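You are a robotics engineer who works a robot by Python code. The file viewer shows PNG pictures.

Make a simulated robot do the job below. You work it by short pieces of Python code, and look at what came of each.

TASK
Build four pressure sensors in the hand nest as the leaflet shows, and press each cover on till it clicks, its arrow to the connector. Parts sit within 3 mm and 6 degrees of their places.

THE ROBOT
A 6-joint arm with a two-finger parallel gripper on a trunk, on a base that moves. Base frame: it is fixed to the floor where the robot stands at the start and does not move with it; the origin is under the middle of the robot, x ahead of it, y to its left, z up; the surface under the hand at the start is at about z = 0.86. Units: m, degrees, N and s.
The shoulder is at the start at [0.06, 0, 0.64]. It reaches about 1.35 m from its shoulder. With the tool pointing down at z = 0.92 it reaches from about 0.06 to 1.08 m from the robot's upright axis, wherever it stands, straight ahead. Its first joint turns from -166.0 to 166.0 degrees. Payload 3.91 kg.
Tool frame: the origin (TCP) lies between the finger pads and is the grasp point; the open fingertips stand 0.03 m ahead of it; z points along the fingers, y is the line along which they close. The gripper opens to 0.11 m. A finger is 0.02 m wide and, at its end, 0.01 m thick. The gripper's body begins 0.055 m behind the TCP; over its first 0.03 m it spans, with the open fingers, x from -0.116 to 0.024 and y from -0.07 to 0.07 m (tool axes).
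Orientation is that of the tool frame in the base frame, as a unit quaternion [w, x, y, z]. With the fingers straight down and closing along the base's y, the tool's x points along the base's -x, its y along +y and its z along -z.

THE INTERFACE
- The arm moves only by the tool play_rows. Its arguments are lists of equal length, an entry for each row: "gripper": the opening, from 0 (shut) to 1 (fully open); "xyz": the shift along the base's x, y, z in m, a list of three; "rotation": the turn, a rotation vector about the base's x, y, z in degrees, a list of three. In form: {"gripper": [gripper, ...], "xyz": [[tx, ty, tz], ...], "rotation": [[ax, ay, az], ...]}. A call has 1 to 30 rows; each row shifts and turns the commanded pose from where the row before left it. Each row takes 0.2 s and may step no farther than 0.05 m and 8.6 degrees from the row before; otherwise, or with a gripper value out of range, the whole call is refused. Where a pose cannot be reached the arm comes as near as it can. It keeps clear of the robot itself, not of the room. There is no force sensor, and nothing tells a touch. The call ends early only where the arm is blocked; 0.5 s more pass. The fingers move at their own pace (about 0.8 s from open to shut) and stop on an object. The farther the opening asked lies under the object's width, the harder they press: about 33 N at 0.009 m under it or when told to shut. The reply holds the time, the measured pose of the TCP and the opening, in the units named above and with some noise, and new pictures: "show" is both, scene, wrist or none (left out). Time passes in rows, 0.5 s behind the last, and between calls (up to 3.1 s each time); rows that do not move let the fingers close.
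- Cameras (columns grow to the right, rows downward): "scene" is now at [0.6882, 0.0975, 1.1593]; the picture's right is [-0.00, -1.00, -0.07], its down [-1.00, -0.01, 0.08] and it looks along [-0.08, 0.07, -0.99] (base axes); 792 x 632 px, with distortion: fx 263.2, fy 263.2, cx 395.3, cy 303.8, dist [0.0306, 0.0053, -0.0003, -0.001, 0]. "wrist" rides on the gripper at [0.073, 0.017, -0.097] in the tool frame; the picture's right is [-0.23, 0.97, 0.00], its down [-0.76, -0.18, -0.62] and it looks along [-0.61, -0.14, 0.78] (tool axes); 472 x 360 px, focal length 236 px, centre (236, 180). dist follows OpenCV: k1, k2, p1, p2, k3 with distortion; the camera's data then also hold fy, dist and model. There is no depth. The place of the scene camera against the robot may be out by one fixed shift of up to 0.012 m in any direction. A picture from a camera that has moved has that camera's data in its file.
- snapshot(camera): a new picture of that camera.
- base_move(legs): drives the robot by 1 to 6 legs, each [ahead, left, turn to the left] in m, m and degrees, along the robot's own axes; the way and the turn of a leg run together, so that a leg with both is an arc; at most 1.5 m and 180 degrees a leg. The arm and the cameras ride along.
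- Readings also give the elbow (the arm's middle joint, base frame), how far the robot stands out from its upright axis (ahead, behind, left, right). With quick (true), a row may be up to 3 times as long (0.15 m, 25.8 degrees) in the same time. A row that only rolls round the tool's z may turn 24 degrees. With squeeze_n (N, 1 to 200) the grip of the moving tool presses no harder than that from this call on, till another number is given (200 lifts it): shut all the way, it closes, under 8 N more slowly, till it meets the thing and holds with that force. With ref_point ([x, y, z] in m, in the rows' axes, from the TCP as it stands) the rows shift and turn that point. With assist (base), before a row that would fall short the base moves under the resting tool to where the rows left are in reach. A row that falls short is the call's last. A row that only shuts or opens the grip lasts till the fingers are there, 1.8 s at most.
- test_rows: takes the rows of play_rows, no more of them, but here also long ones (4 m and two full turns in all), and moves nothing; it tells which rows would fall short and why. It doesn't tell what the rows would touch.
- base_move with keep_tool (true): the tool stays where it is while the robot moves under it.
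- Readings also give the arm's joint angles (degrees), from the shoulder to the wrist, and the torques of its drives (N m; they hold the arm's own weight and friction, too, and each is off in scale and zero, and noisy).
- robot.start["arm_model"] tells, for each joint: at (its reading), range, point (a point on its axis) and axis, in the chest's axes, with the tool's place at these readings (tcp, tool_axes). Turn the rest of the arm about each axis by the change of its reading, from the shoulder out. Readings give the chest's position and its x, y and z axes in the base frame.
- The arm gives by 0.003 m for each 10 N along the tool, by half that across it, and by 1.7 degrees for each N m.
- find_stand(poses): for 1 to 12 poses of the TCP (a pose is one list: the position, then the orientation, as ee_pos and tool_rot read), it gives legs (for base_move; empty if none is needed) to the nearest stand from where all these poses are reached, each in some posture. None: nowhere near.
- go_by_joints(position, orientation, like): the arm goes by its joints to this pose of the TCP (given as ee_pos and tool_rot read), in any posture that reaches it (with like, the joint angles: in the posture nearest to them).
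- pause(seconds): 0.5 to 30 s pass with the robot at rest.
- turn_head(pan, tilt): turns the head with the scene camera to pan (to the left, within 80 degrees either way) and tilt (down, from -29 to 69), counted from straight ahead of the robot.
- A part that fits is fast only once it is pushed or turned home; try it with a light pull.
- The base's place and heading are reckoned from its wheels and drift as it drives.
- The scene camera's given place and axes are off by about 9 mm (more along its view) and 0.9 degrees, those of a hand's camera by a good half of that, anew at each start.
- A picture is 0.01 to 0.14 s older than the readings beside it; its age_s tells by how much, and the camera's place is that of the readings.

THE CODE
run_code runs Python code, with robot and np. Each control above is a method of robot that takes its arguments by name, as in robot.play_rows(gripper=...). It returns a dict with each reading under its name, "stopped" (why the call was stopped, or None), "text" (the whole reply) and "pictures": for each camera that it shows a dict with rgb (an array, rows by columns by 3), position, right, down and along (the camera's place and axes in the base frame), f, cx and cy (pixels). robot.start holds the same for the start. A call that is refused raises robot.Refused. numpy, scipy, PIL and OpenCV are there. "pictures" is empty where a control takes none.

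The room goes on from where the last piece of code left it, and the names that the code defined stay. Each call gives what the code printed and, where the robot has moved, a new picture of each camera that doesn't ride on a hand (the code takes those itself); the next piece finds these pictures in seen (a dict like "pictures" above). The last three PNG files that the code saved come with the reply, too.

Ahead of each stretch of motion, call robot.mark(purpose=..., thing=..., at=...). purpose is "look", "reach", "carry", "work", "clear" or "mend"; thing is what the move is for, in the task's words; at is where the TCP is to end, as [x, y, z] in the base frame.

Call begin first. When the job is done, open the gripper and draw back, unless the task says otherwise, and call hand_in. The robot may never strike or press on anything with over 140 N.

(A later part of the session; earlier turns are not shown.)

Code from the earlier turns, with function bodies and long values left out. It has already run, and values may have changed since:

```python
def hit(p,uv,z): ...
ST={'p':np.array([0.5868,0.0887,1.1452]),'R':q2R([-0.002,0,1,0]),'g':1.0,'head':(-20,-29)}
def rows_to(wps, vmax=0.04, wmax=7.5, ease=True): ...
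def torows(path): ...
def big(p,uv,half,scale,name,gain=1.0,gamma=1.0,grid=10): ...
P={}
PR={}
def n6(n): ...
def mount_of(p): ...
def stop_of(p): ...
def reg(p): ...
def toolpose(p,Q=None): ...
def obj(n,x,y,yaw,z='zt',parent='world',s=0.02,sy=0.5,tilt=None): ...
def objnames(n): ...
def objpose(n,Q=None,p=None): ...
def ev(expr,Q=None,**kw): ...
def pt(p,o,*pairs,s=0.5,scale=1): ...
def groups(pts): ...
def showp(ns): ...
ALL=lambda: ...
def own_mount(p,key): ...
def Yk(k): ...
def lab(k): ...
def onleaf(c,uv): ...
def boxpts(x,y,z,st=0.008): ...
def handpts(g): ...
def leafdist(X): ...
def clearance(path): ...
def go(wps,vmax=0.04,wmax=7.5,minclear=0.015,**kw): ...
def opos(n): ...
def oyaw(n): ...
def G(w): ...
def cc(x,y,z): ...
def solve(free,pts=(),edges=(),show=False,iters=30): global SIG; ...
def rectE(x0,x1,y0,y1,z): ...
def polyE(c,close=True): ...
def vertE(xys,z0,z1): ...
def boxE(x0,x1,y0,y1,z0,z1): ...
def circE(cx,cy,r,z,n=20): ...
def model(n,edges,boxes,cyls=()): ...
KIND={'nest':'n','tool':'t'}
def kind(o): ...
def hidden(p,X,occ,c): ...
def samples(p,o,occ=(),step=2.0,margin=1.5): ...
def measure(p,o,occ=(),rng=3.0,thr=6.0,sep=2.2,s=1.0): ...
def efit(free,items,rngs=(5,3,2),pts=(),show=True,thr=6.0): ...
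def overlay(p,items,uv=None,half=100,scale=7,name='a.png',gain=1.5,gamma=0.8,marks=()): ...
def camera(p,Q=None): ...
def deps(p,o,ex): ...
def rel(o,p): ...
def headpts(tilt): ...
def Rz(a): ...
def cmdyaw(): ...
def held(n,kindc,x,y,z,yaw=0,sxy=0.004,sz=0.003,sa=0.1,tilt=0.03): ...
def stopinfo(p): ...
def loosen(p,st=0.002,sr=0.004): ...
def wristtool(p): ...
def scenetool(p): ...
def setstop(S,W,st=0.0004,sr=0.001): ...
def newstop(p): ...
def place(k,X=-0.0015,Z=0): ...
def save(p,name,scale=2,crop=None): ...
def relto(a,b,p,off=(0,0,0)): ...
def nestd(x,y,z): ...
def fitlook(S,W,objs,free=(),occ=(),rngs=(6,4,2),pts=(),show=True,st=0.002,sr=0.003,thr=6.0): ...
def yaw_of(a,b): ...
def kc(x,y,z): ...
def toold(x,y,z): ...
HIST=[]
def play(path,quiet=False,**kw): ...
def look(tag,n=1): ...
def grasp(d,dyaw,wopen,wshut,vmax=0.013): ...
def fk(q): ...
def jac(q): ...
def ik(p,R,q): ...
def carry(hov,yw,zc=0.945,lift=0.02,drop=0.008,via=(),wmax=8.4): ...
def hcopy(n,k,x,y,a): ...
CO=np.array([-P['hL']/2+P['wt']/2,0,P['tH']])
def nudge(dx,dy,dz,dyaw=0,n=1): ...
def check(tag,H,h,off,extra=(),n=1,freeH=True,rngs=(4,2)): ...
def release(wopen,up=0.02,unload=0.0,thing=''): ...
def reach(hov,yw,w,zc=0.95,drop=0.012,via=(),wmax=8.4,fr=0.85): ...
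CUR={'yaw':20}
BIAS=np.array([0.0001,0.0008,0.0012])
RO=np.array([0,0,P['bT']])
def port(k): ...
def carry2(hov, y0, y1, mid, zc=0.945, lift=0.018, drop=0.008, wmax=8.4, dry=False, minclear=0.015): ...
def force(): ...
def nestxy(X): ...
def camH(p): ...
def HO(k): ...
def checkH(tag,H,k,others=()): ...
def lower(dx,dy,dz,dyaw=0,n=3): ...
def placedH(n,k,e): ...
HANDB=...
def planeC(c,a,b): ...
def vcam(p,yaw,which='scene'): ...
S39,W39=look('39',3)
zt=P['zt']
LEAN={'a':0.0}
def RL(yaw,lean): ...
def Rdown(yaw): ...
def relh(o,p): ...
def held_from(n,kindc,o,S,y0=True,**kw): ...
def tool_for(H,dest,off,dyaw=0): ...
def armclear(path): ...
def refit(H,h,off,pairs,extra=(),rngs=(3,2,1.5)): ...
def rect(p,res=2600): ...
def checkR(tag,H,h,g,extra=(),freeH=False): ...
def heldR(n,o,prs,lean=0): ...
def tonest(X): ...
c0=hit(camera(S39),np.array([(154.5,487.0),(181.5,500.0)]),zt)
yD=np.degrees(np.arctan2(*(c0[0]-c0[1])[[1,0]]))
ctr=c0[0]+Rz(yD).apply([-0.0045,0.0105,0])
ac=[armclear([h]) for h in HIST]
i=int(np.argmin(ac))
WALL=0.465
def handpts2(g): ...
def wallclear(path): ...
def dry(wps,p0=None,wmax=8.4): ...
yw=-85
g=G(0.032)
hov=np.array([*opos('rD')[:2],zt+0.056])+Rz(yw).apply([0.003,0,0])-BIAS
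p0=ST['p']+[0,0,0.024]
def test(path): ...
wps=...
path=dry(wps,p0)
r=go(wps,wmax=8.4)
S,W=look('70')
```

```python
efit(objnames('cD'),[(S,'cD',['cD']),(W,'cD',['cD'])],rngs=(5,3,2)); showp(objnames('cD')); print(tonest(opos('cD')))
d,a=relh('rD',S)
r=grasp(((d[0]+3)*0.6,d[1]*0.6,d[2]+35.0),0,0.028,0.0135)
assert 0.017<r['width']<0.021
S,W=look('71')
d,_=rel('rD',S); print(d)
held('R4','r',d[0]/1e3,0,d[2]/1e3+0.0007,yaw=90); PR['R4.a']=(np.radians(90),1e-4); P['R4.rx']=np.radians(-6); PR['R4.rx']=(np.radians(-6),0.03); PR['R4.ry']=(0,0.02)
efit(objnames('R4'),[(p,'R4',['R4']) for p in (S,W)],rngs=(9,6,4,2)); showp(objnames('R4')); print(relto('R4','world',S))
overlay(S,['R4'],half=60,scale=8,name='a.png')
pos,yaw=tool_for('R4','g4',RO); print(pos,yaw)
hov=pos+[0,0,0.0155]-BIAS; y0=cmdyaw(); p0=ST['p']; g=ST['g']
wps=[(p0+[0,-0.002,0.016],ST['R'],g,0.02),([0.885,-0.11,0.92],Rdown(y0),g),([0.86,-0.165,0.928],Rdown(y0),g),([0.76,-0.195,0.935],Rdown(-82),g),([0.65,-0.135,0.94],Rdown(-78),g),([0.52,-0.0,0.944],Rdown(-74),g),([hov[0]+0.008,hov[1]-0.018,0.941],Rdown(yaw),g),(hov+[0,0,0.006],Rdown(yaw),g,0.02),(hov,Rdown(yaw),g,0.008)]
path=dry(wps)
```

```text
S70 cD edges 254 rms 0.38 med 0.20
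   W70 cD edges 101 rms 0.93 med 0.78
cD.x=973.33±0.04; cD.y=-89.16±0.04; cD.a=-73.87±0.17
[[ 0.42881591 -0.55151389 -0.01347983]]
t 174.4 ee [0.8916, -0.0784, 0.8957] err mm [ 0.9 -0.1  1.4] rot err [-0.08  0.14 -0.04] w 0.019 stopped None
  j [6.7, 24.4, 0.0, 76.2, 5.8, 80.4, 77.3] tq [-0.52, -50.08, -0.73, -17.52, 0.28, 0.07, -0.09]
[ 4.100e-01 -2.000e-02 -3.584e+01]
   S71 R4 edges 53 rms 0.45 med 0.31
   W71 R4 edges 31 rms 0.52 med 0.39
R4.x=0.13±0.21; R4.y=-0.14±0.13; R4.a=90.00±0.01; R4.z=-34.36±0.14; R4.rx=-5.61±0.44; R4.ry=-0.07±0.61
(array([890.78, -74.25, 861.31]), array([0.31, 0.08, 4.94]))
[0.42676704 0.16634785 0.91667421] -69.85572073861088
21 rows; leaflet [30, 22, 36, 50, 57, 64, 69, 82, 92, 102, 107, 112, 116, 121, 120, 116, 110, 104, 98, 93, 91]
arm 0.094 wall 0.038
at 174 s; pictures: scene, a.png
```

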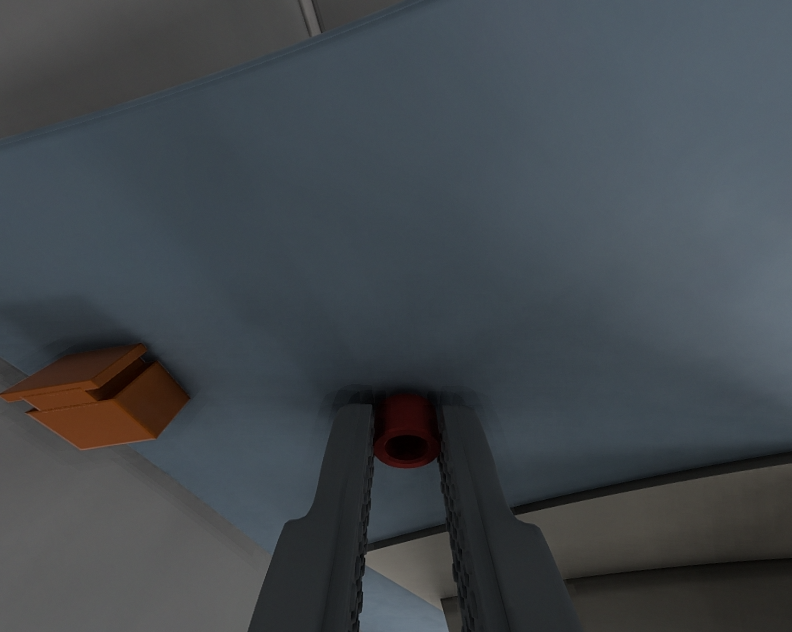

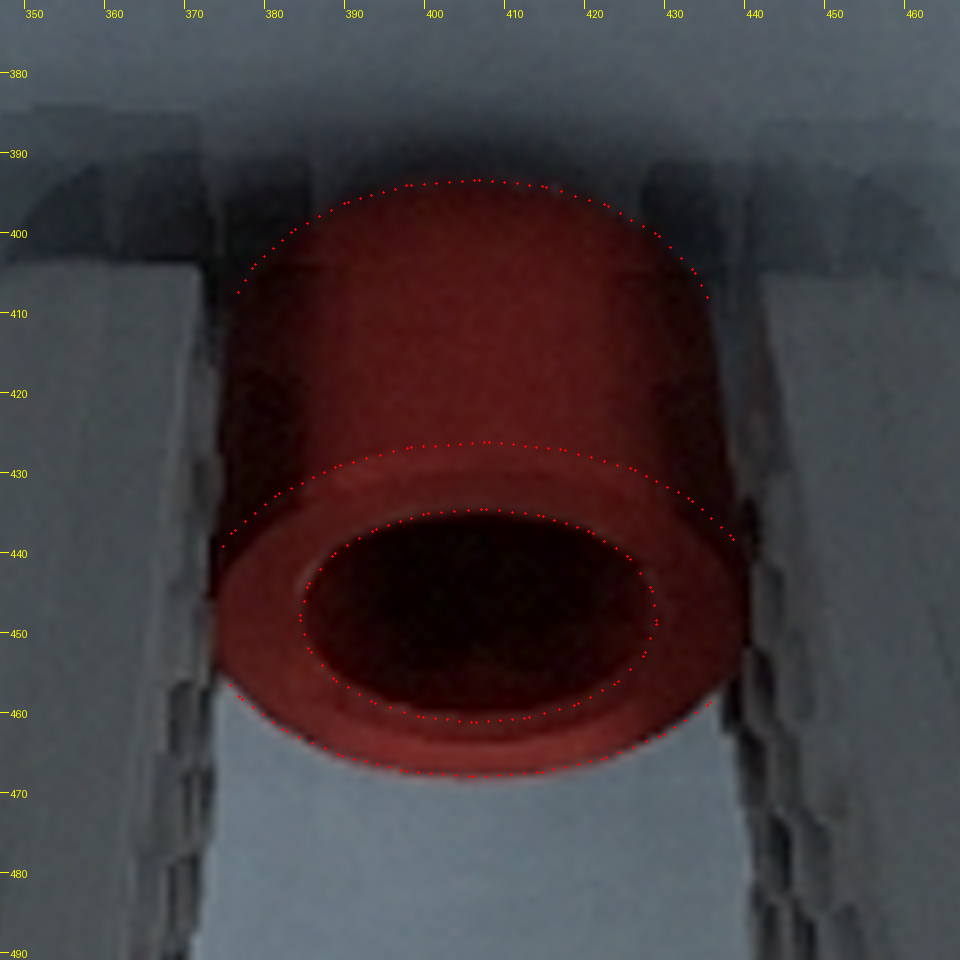

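```python
robot.mark(purpose="carry",thing="seal onto the board in housing 4",at=list(pos))
r=go(wps,wmax=8.4); CUR['yaw']=yaw
S,W,e=checkR('72','R4','h4','g4',extra=['h3'])
efit(objnames('R4'),[(p,'R4',['R4']) for p in (S71,W71,S,W)],rngs=(4,2)); showp(objnames('R4')); e=relto('R4','g4',S,RO); print(e)
overlay(S,['R4',('h4',['R4']),('g4',['R4','h4'])],half=100,scale=5,name='a.png'); overlay(W,['R4',('h4',['R4']),('g4',['R4','h4'])],half=60,scale=8,name='b.png')
```

```text
rows 21 leaflet clearance 0.023
t 179.7 ee [0.4268, 0.1663, 0.9324] err mm [0.1 0.8 1.4] rot err [-0.16 -0.   -0.42] w 0.019 stopped None
  j [-21.5, -18.5, 0.0, 121.6, 6.0, 76.6, 90.3] tq [-0.81, -4.79, -0.57, -17.11, 0.24, -0.02, -0.05]
true-read mm [-0.07 -0.43 -0.73] true-cmd mm [0.06 0.32 0.7 ] rot-cmd [-0.01 -0.05 -0.31]
R4.x=0.13; R4.y=-0.14; R4.a=90.00; R4.z=-34.36; R4.rx=-5.61; R4.ry=-0.07; h4.x=-2.23±0.09; h4.y=-120.09±0.06; h4.a=-0.18±0.11
REL (array([ 0.26, -0.3 , 15.  ]), array([ 0.36, -0.12, -0.14]))
   S71 R4 edges 54 rms 0.60 med 0.22
   W71 R4 edges 32 rms 0.54 med 0.39
   S72 R4 edges 85 rms 0.72 med 0.29
   W72 R4 edges 41 rms 0.53 med 0.22
R4.x=0.01±0.13; R4.y=-0.09±0.09; R4.a=90.00±0.01; R4.z=-34.40±0.09; R4.rx=-5.49±0.31; R4.ry=-0.17±0.45
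(array([ 0.31, -0.17, 14.97]), array([ 0.48, -0.22, -0.15]))
at 180 s; pictures: scene, a.png, b.png
```

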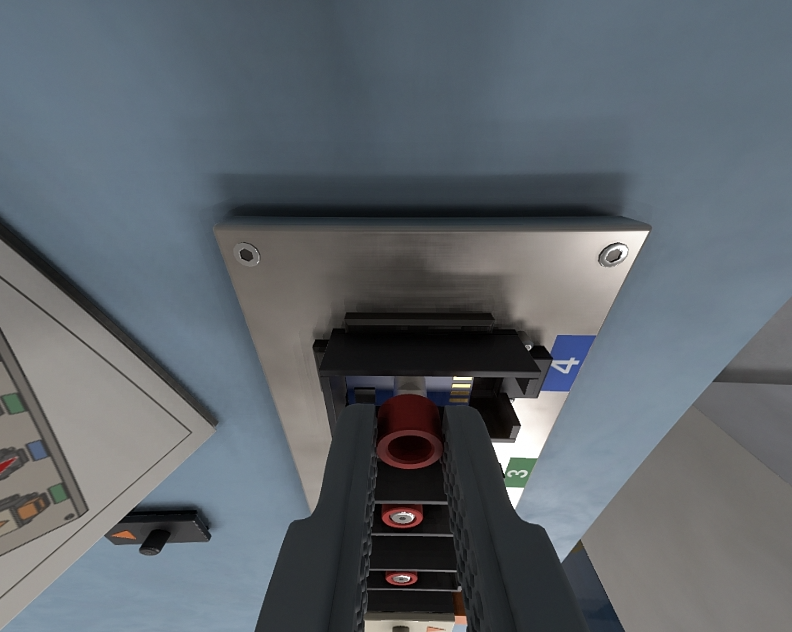

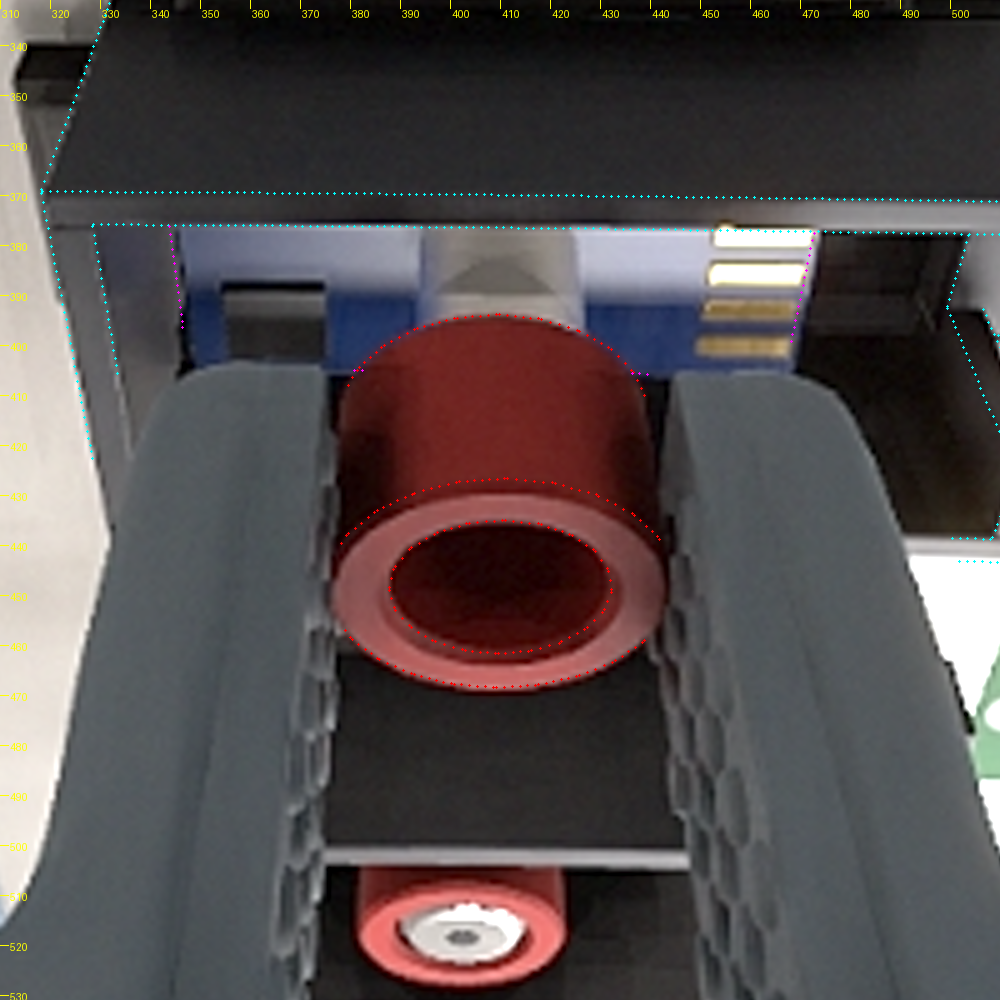

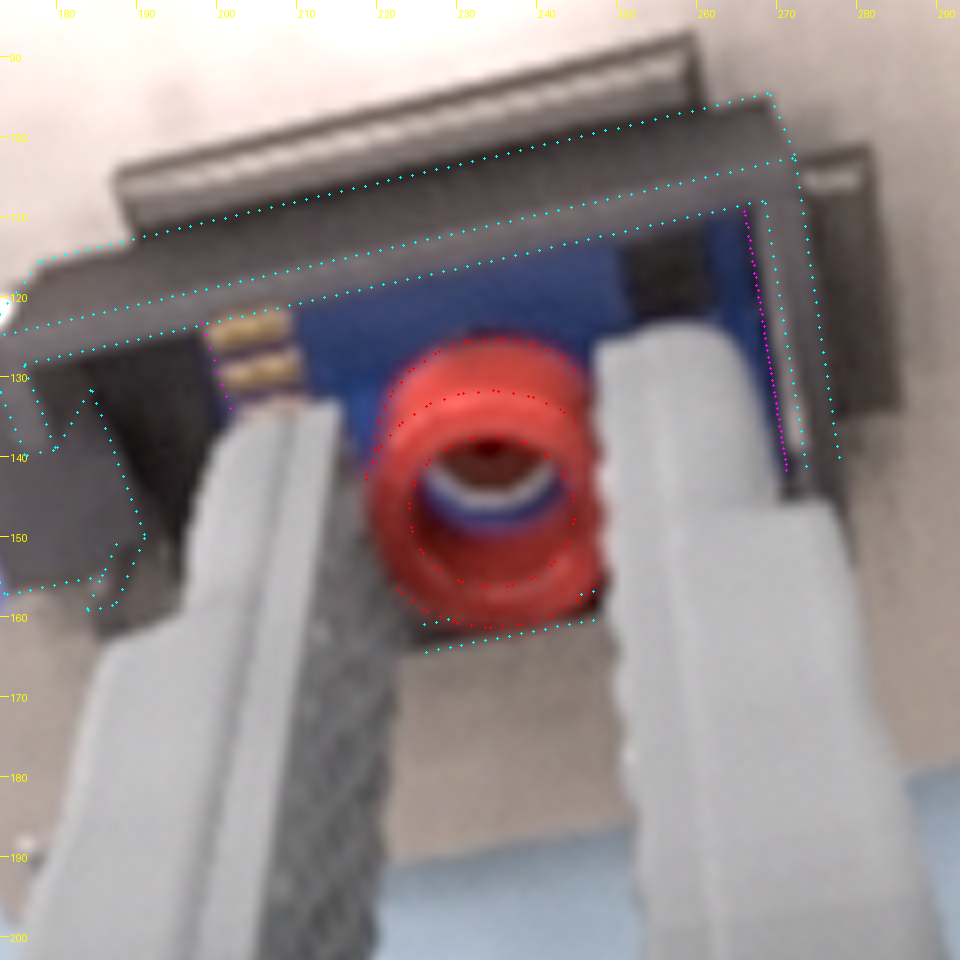

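```python
r=lower(-0.5,0.1,-14.8,0,n=5)
S,W,e=checkR('73','R4','h4','g4',extra=['h3'])
overlay(S,['R4',('h4',['R4']),('g4',['R4','h4'])],half=100,scale=5,name='a.png')
```

```text
t 181.0 ee [0.427, 0.1664, 0.9177] err mm [0.8 0.9 1.5] rot err [-0.16 -0.   -0.42] w 0.019 stopped None
  j [-21.5, -18.2, 0.0, 122.9, 6.1, 75.1, 90.1] tq [-0.74, -3.68, -0.47, -16.8, 0.14, 0.01, -0.08]
true-read mm [-0.   -0.23 -0.3 ] true-cmd mm [0.84 0.7  1.22] rot-cmd [ 0.13 -0.04 -0.31]
R4.x=0.01; R4.y=-0.09; R4.a=90.00; R4.z=-34.40; R4.rx=-5.49; R4.ry=-0.17; h4.x=-2.14±0.07; h4.y=-120.04±0.05; h4.a=-0.21±0.09
REL (array([0.59, 0.05, 0.7 ]), array([ 0.62, -0.26, -0.12]))
at 181 s; pictures: scene, a.png
```

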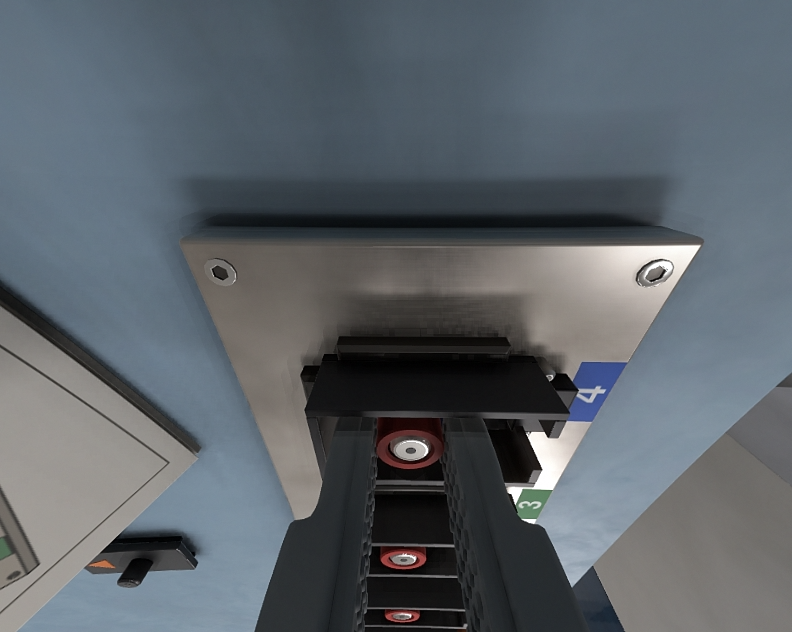

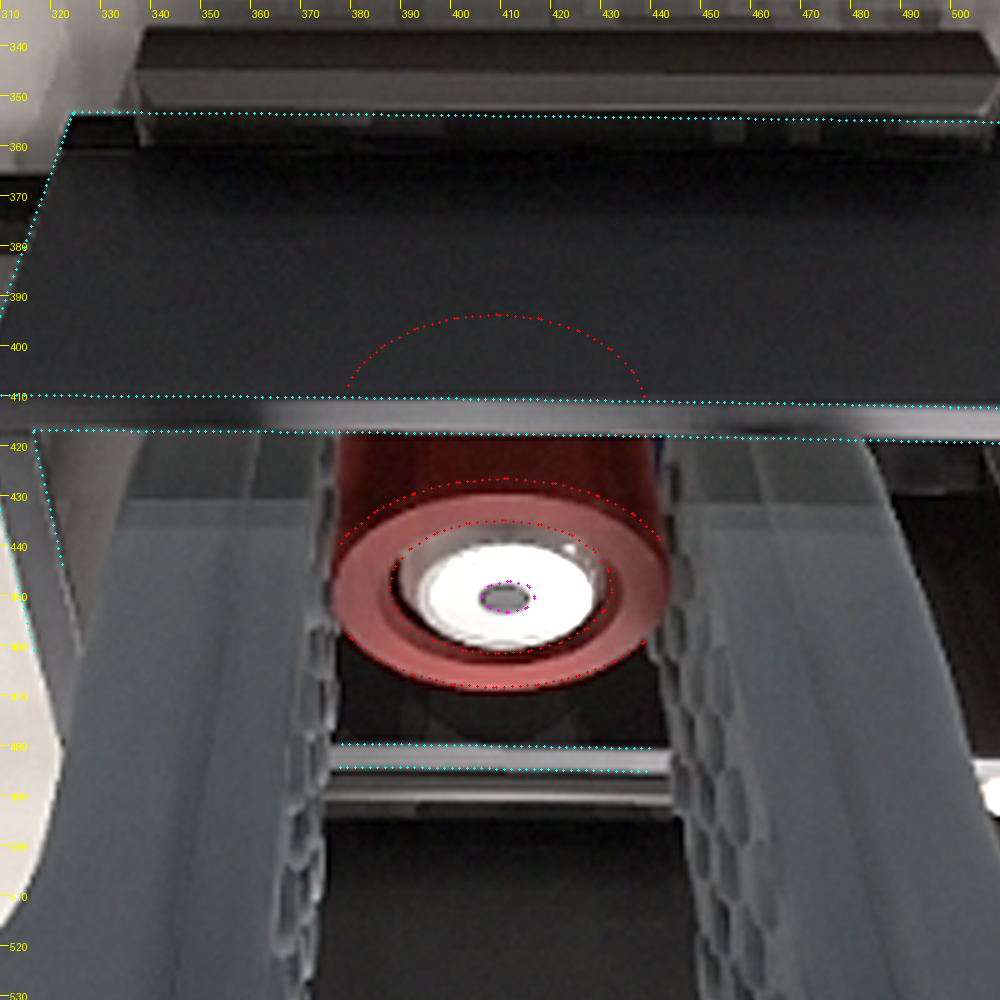

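```python
KIND['r4_']='r'; obj('r4_',0,0,0,z=(0.00192,0.001),parent='g4',s=0.001,sy=1e-4)
yw=oyaw('cD'); ln=4
hov=opos('cD')+Rz(yw).apply([-0.010+0.0021,-0.0425,0.055])-BIAS
p0=ST['p']+[0,0,0.024]; y0=cmdyaw()
wps=[(p0+[0.006,-0.01,0.004],RL(y0,6),G(0.024)),([0.52,0.0,0.944],RL(-72,5.5),G(0.04)),([0.65,-0.14,0.94],RL(-74,5),G(0.07)),([0.77,-0.205,0.935],RL(yw,4),G(0.095)),([0.885,-0.18,0.924],RL(yw,4),1.0),(hov+Rz(yw).apply([0.025,-0.006,0.003]),RL(yw,4),1.0,0.03),(hov,RL(yw,4),1.0,0.012)]
path=dry(wps,p0); print(hov,tonest(hov)); test(path)
```

```text
22 rows; leaflet [99, 102, 105, 108, 111, 108, 101, 95, 88, 81, 70, 76, 72, 68, 64, 65, 65, 59, 55, 51, 47, 46]
arm 0.098 wall 0.008
[ 0.93020579 -0.09418365  0.91361043] [[ 0.38660537 -0.54136807  0.04032017]]
every row is in reach
at 181 s; pictures: scene
```

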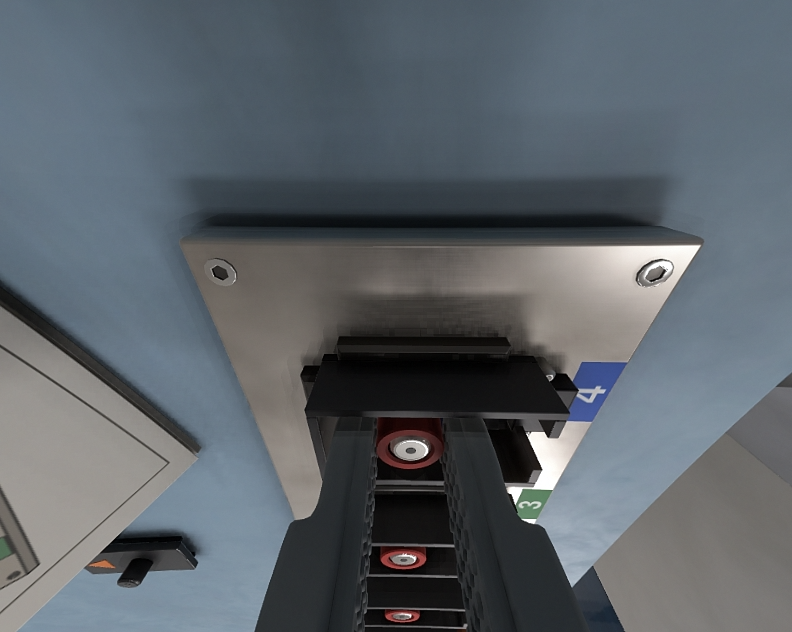

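```python
hov2=hov+Rz(yw).apply([0.002,-0.006,0.003])
wps=wps[:-2]+[(hov2+Rz(yw).apply([0.025,-0.006,0.003]),RL(yw,4),1.0,0.03),(hov2,RL(yw,4),1.0,0.012)]
release(0.024,up=0.024,unload=0.0005,thing='seal in housing 4')
robot.mark(purpose="reach",thing="connector by the wall, for place 4",at=[hov[0],hov[1],zt+0.0335])
r=go(wps,wmax=8.4); CUR['yaw']=yw; LEAN['a']=4
print(r['stands out'],r['elbow'])
S,W=look('74')
fitlook(S,W,['cD'],['cD'],['cD'],rngs=(8,5,3,2))
print(relh('cD',S))
overlay(S,['cD'],half=90,scale=5,name='a.png'); save(W,'b.png')
```

```text
rows 22 leaflet clearance 0.042
t 187.2 ee [0.9251, -0.0976, 0.9178] err mm [0.1 0.2 1.2] rot err [-0.31 -0.04  0.06] w 0.11 stopped None
  j [7.2, 28.2, 0.0, 68.0, 3.4, 84.9, 66.3] tq [-1.18, -54.06, -0.74, -16.97, 0.21, -0.07, -0.04]
[0.997, 0.304, 0.305, 0.305] [0.3776, -0.0389, 1.141]
   S74 cD edges 207 rms 0.34 med 0.22
   W74 cD edges 90 rms 0.98 med 0.84
true-read mm [ 0.82  0.32 -0.34] true-cmd mm [0.92 0.5  0.85] rot-cmd [-0.1  -0.02 -0.02]
(array([  4.95,  48.25, -57.65]), np.float64(-0.24))
at 187 s; pictures: scene, a.png, b.png
```

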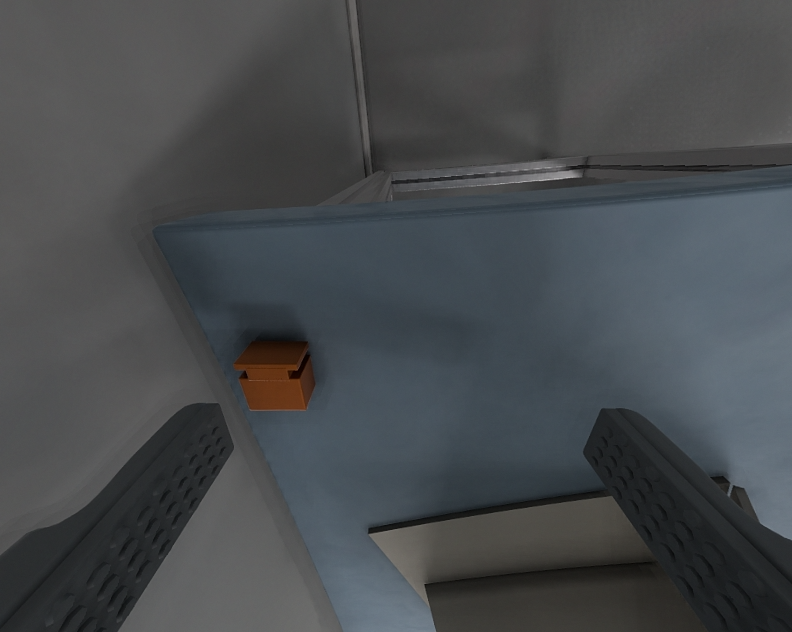

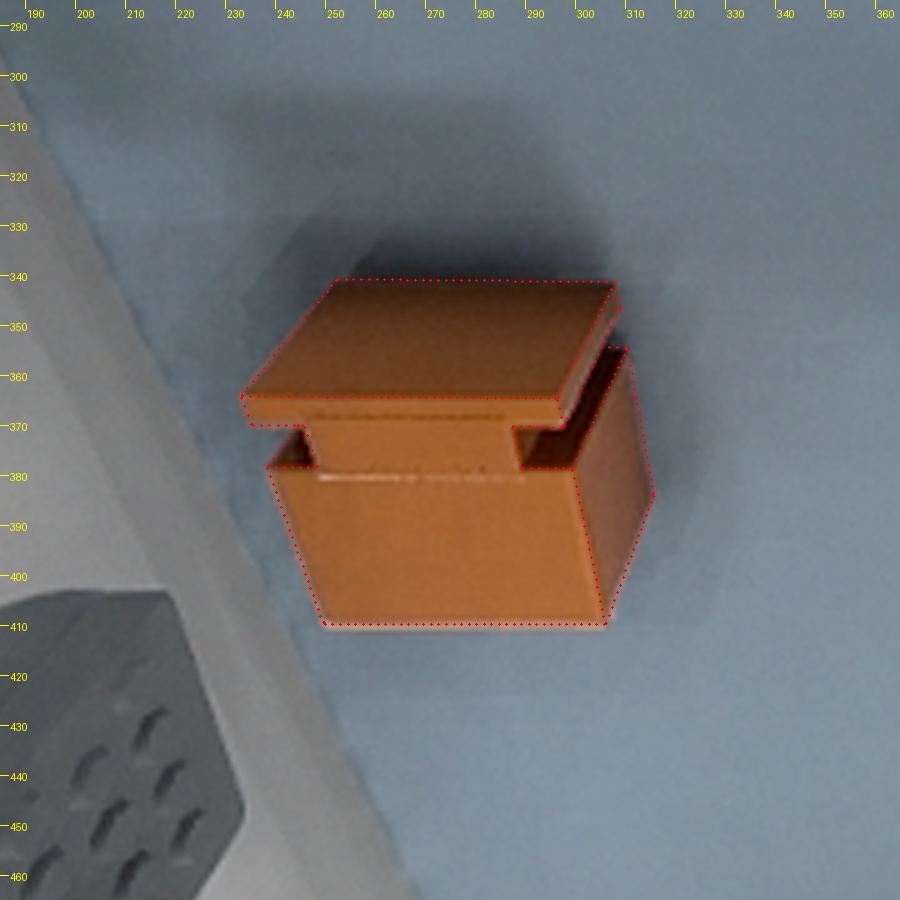

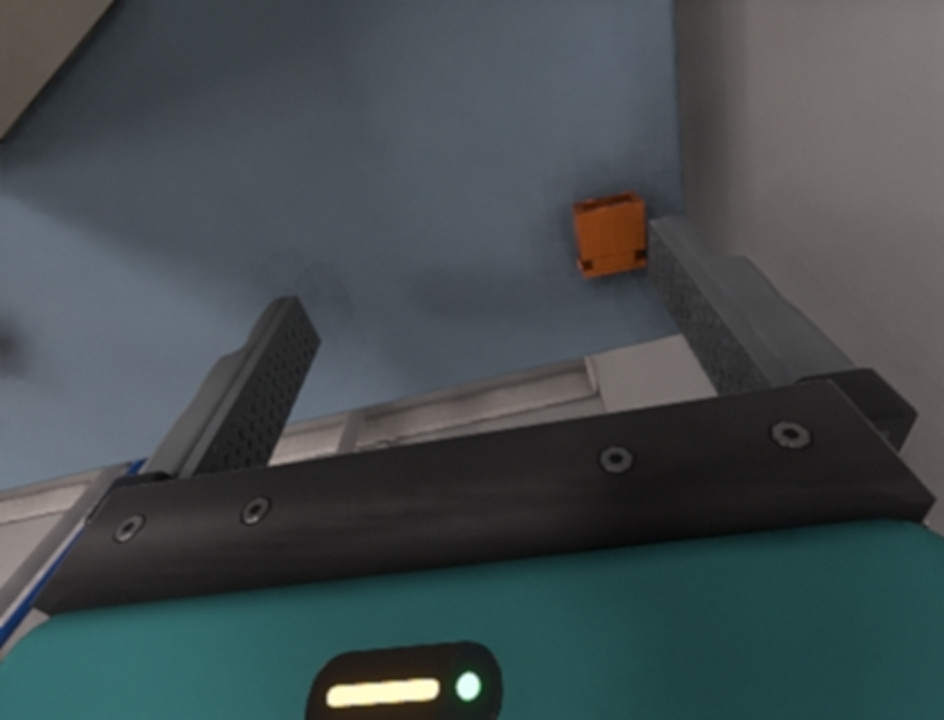

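```python
big(S74,np.array([355,85]),90,5,'a.png',gain=2.2)
cS=camera(S74); print(tonest(cS['position']))
print('foot',tonest(hit(cS,np.array([(356.5,2),(364,90),(371,168)]),0.0))[:,:2])
for h in (0.08,0.1,0.12):
    print(h,'top',tonest(hit(cS,np.array([(346,2),(355,90),(364,170)]),h))[:,0].round(4), tonest(hit(camera(S39),np.array([(160,97),(300,220),(432,337)])/1.5,h))[:,0].round(4), tonest(hit(camera(S37),np.array([(190,266),(300,307),(386,340)])/1.5,h))[:,0].round(4))
print('finger outer side would be at', tonest(ST['p']+BIAS+toold(-3,6+70,0)))
```

```text
[[ 0.3803948  -0.61380467  0.06816315]]
foot [[ 0.46188044 -0.94254016]
 [ 0.46509385 -0.78150705]
 [ 0.46731998 -0.59255089]]
0.08 top [0.4783 0.4808 0.4808] [0.4784 0.4795 0.4819] [0.4859 0.4826 0.4821]
0.1 top [0.4761 0.4784 0.4785] [0.4708 0.4719 0.4743] [0.4793 0.4761 0.4756]
0.12 top [0.4738 0.4761 0.4761] [0.4633 0.4644 0.4667] [0.4727 0.4695 0.469 ]
finger outer side would be at [[ 0.45687257 -0.54456523  0.04452017]]
at 187 s; pictures: a.png
```

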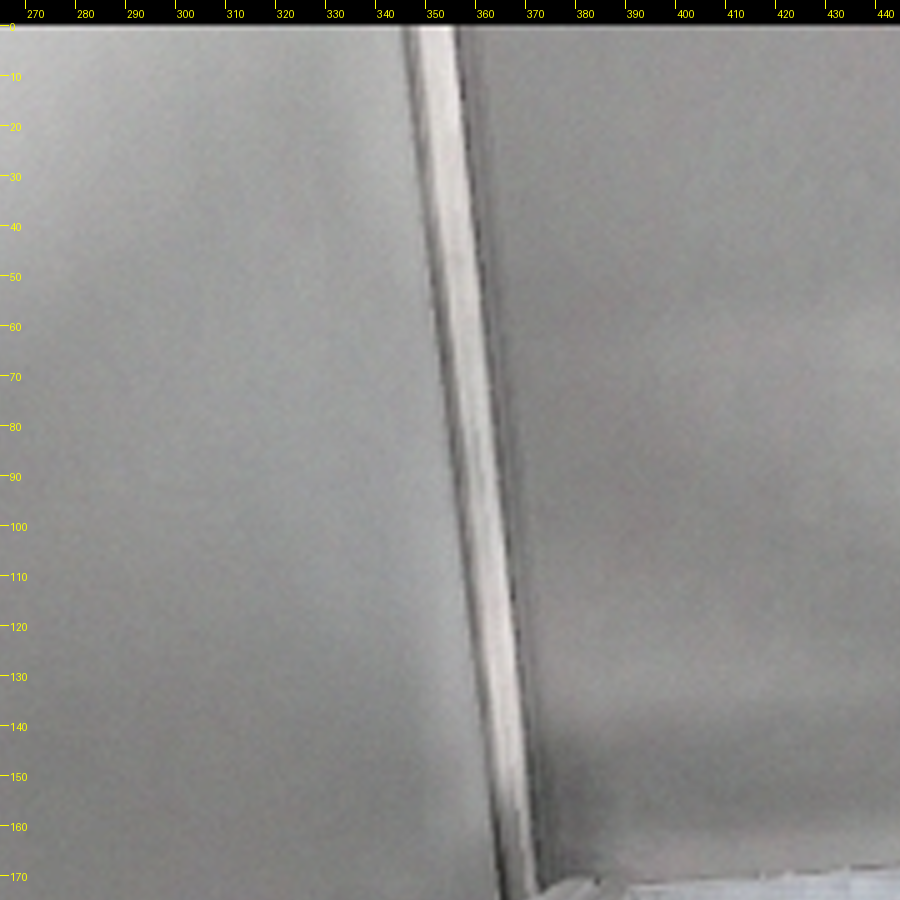

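```python
WALL=0.473
p0=ST['p'].copy(); R=Rdown(cmdyaw()-0.2)
path=[(p0+toold(-2,5,-3),R,1.0),(p0+toold(-3,7.4,-8),R,1.0),(p0+toold(-3,7.4,-17),R,1.0),(p0+toold(-3,7.4,-24),R,1.0)]
pe=path[-1][0]
path+=[(pe,R,G(w)) for w in (0.104,0.092,0.077,0.062,0.047,0.035,0.027)]
print(clearance(path),wallclear(path),armclear(path))
robot.mark(purpose="work",thing="connector by the wall: draw it between the fingers",at=list(pe))
r=play(path)
t,Rc=objpose('cD'); new=t+toold(0,-38.5,0); P['cD.x'],P['cD.y']=new[:2]; PR['cD.x']=(new[0],0.02); PR['cD.y']=(new[1],0.02)
S,W=look('75')
fitlook(S,W,['cD'],['cD'],['cD'],rngs=(10,6,3,2))
print(relh('cD',S))
overlay(S,['cD'],half=90,scale=5,name='a.png'); overlay(W,['cD'],half=50,scale=8,name='b.png')
```

```text
0.04638387325243576 0.014229252594069819 0.09108023023863314
t 190.2 ee [0.9319, -0.0929, 0.8929] err mm [ 0.6 -0.1  0.3] rot err [-0.09  0.09 -0.24] w 0.0266 stopped None
  j [6.8, 29.1, 0.0, 69.0, 3.6, 83.3, 67.1] tq [-0.79, -54.31, -0.6, -17.08, 0.19, -0.13, -0.05]
   S75 cD edges 189 rms 0.35 med 0.21
   W75 cD edges 76 rms 1.02 med 0.68
true-read mm [0.53 0.95 0.12] true-cmd mm [1.16 0.88 0.41] rot-cmd [ 0.34  0.3  -0.29]
(array([  7.4 ,   0.51, -33.21]), np.float64(-0.56))
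at 190 s; pictures: scene, a.png, b.png
```

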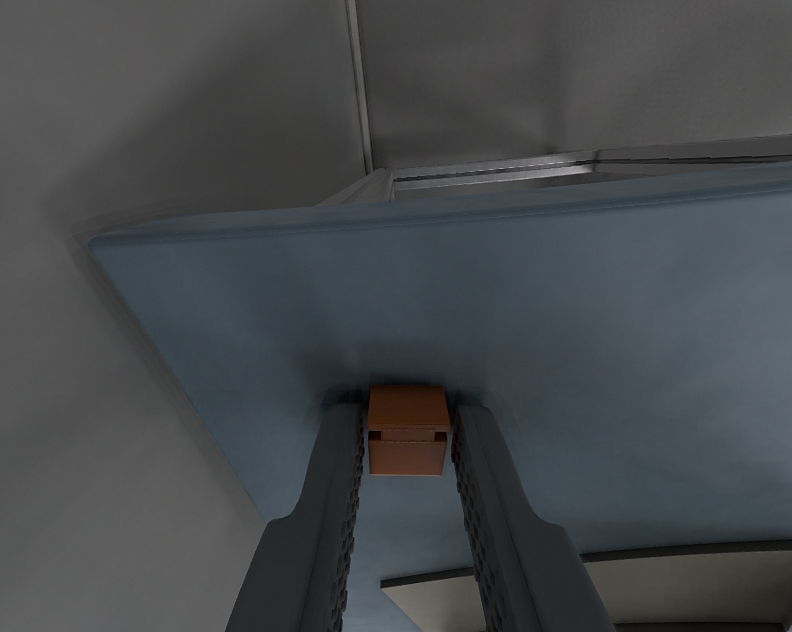

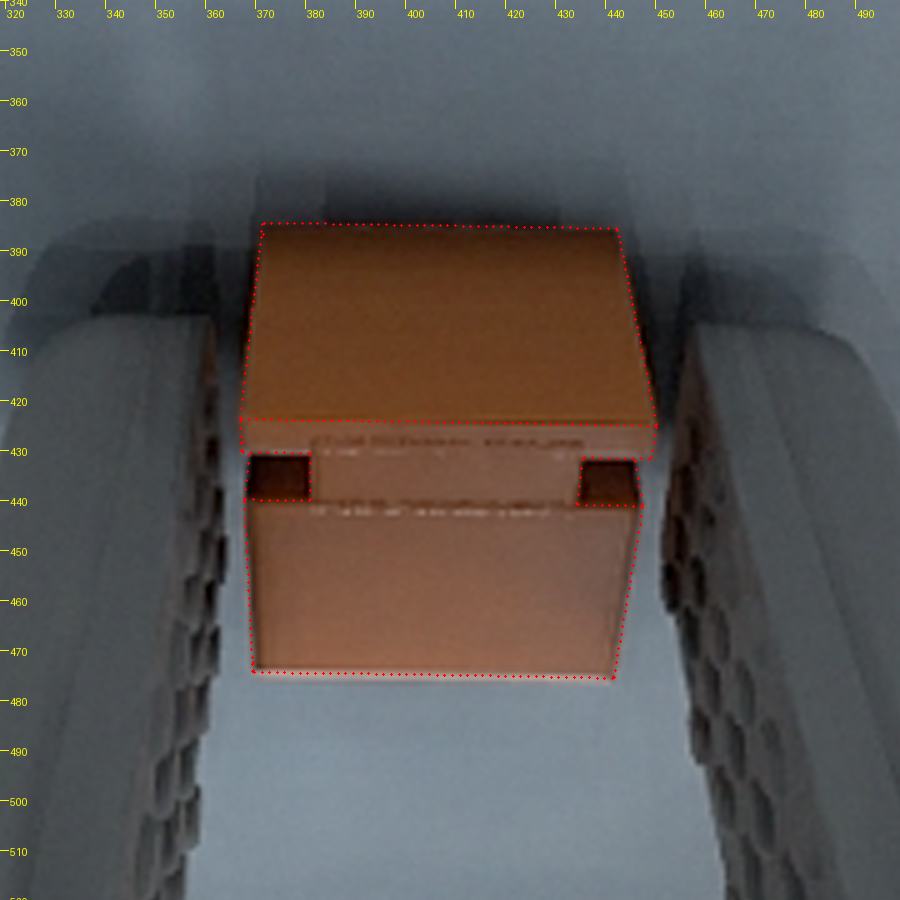

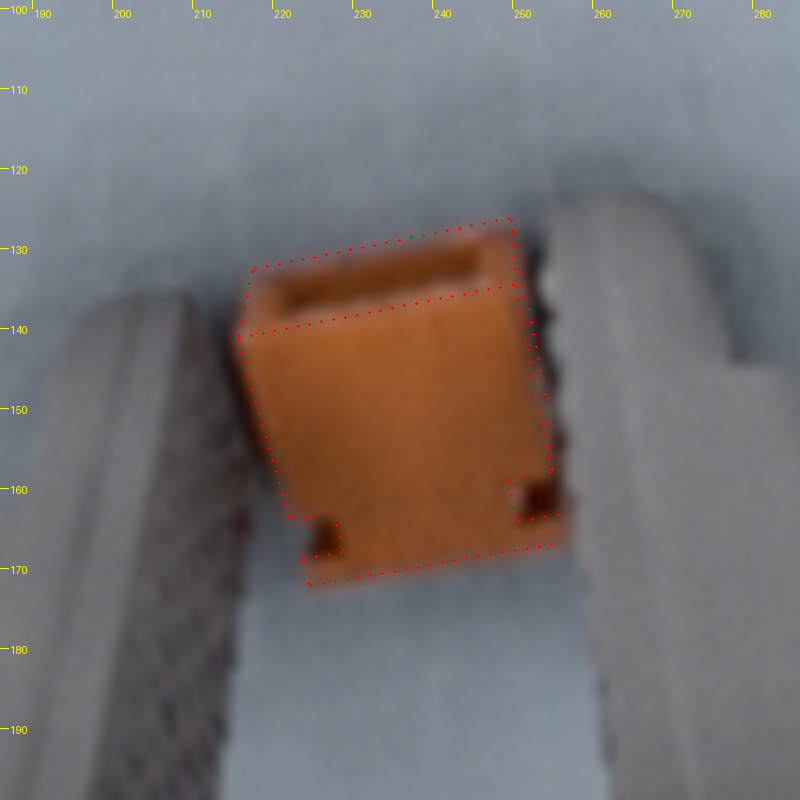

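```python
d,a=relh('cD',S)
robot.mark(purpose="reach",thing="connector for place 4",at=list(ST['p']+toold(-4.5,0,0)))
tgt=ST['p']+toold(d[0]-11.9,0.5,0); R=Rdown(cmdyaw()-0.3)
r=play([(tgt,R,G(0.027)),(tgt,R,G(0.027)),(tgt,R,G(0.012))])
assert 0.018<r['width']<0.022
S,W=look('76')
held_from('C4','c','cD',S); P['C4.y']=0; P['C4.a']=0; PR['C4.a']=(0,0.01)
fitlook(S,W,['C4'],['C4'],['C4'],rngs=(6,4,2)); showp(objnames('C4')); showp(objnames('C1')); print(relh('C4',S))
overlay(S,['C4'],half=70,scale=7,name='a.png'); overlay(W,['C4'],half=50,scale=8,name='b.png')
pos,yaw=tool_for('C4','h4',CO); print(pos,yaw)
hov=pos+[0,0,0.017]-BIAS; y0=cmdyaw(); p0=ST['p']; g=ST['g']
wps=[(p0+[0,-0.002,0.016],ST['R'],g,0.02),([0.915,-0.125,0.92],Rdown(y0),g),([0.87,-0.175,0.928],Rdown(y0),g),([0.76,-0.205,0.934],Rdown(-70),g),([0.62,-0.15,0.94],Rdown(-45),g),([0.47,-0.01,0.944],Rdown(-10),g),([hov[0]+0.003,hov[1]-0.025,0.941],Rdown(yaw-3),g),(hov+[0,0,0.007],Rdown(yaw),g,0.02),(hov,Rdown(yaw),g,0.008)]
path=dry(wps)
```

```text
t 192.1 ee [0.9311, -0.0875, 0.8943] err mm [0.6 0.9 1.7] rot err [ 0.03 -0.14 -0.02] w 0.0201 stopped None
  j [6.6, 28.8, 0.0, 69.6, 3.8, 82.7, 67.3] tq [-1.29, -54.28, -0.39, -17.59, 0.13, -0.03, -0.04]
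   S76 C4 edges 150 rms 0.36 med 0.11
   W76 C4 edges 36 rms 0.79 med 0.37
true-read mm [-0.24  0.23 -0.73] true-cmd mm [0.34 1.1  0.96] rot-cmd [ 0.06 -0.15 -0.01]
C4.x=14.97±0.14; C4.y=0.35±0.08; C4.a=0.34±0.47; C4.z=-31.21±0.11; C4.rx=0.52±0.41; C4.ry=-4.61±0.18
C1.x=13.40; C1.y=-0.04; C1.a=-0.04; C1.z=-32.81; C1.rx=-0.12; C1.ry=0.19
(array([ 12.75,   0.44, -32.18]), np.float64(0.31))
[0.37814603 0.1518799  0.91325207] 19.601246617888826
23 rows; leaflet [52, 43, 47, 57, 58, 58, 76, 97, 101, 105, 102, 92, 93, 95, 98, 103, 101, 100, 100, 101, 98, 94, 92]
arm 0.091 wall 0.023
at 192 s; pictures: scene, a.png, b.png
```

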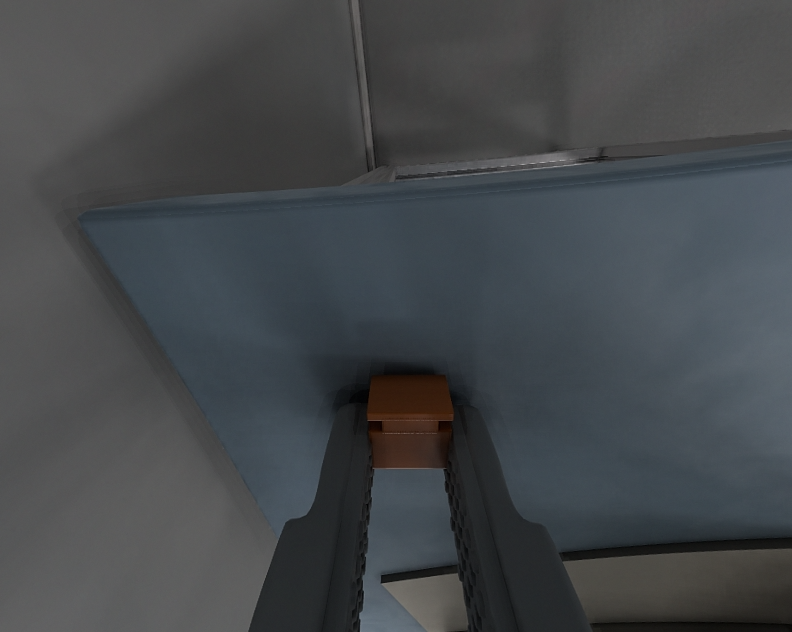

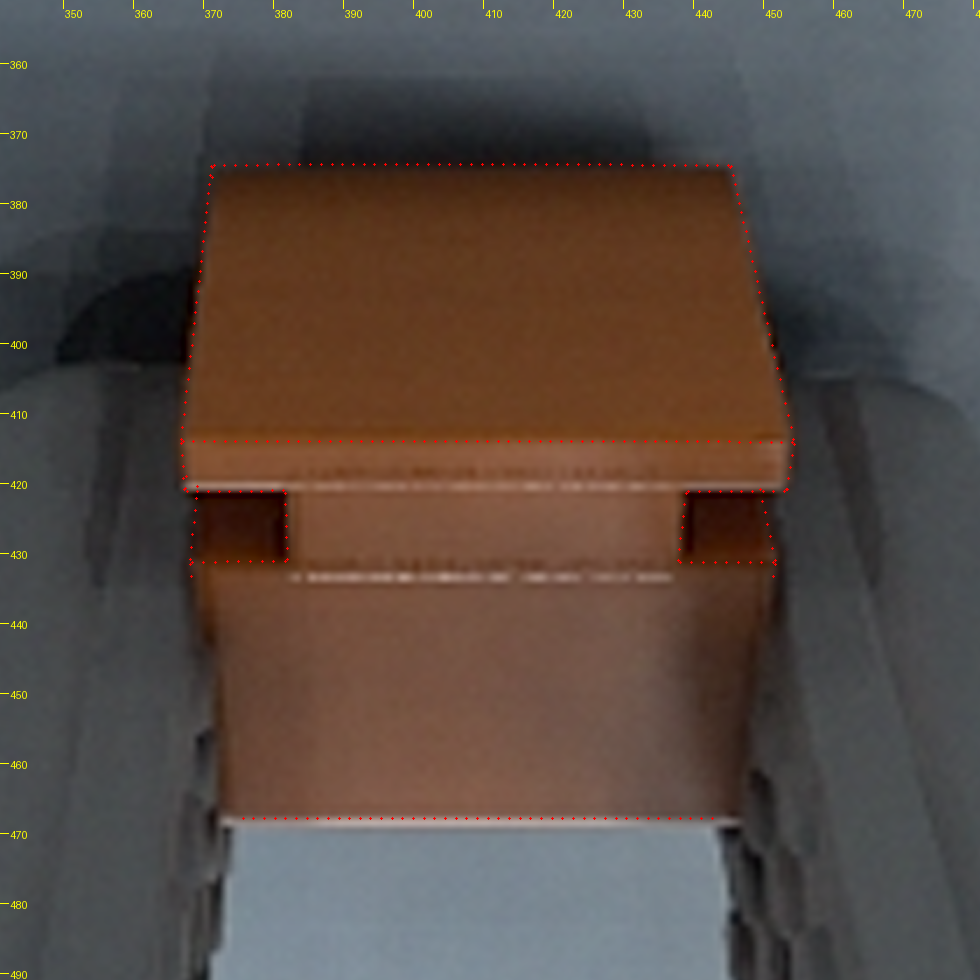

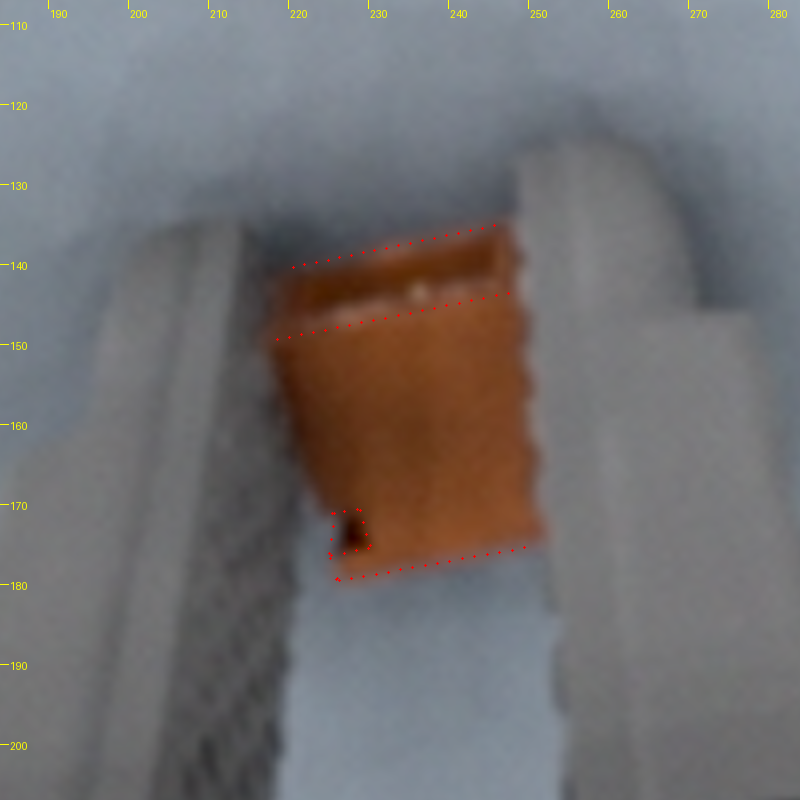

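```python
P['C4.y']=0; P['C4.a']=0; PR['C4.y']=(0,0.0003); PR['C4.a']=(0,0.005)
pos,yaw=tool_for('C4','h4',CO); hov=pos+[0,0,0.017]-BIAS
wps=wps[:-3]+[([hov[0]+0.003,hov[1]-0.025,0.941],Rdown(yaw-3),g),(hov+[0,0,0.007],Rdown(yaw),g,0.02),(hov,Rdown(yaw),g,0.008)]
robot.mark(purpose="carry",thing="connector into the slot of housing 4",at=list(pos))
r=go(wps,wmax=8.4); CUR['yaw']=yaw
S,W,e=check('77','C4','h4',CO,extra=['h3'],rngs=(6,4,2))
overlay(S,['C4',('h4',['C4'])],uv=np.array([400,340]),half=125,scale=4,name='a.png'); overlay(W,['C4',('h4',['C4'])],uv=np.array([238,175]),half=60,scale=8,name='b.png')
```

```text
rows 23 leaflet clearance 0.043
t 197.7 ee [0.3782, 0.1539, 0.9311] err mm [0.2 2.6 2. ] rot err [ 0.17 -0.25  0.11] w 0.0201 stopped None
  j [-25.6, -22.0, 0.0, 124.2, 0.4, 81.5, 5.6] tq [-0.33, -0.13, -0.66, -17.02, 0.24, -0.12, -0.09]
true-read mm [-0.29 -0.41 -0.92] true-cmd mm [-0.05  2.15  1.12] rot-cmd [ 0.13 -0.21 -0.04]
C4.x=14.83±0.12; C4.y=0.44±0.07; C4.a=0.19±0.26; C4.z=-31.15±0.09; C4.rx=0.60±0.30; C4.ry=-3.58±0.17; h4.x=-1.91±0.05; h4.y=-119.87±0.05; h4.a=-0.01±0.05
REL (array([ 0.09,  1.73, 17.05]), array([ 0.66,  0.18, -0.07]))
at 198 s; pictures: scene, a.png, b.png
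```

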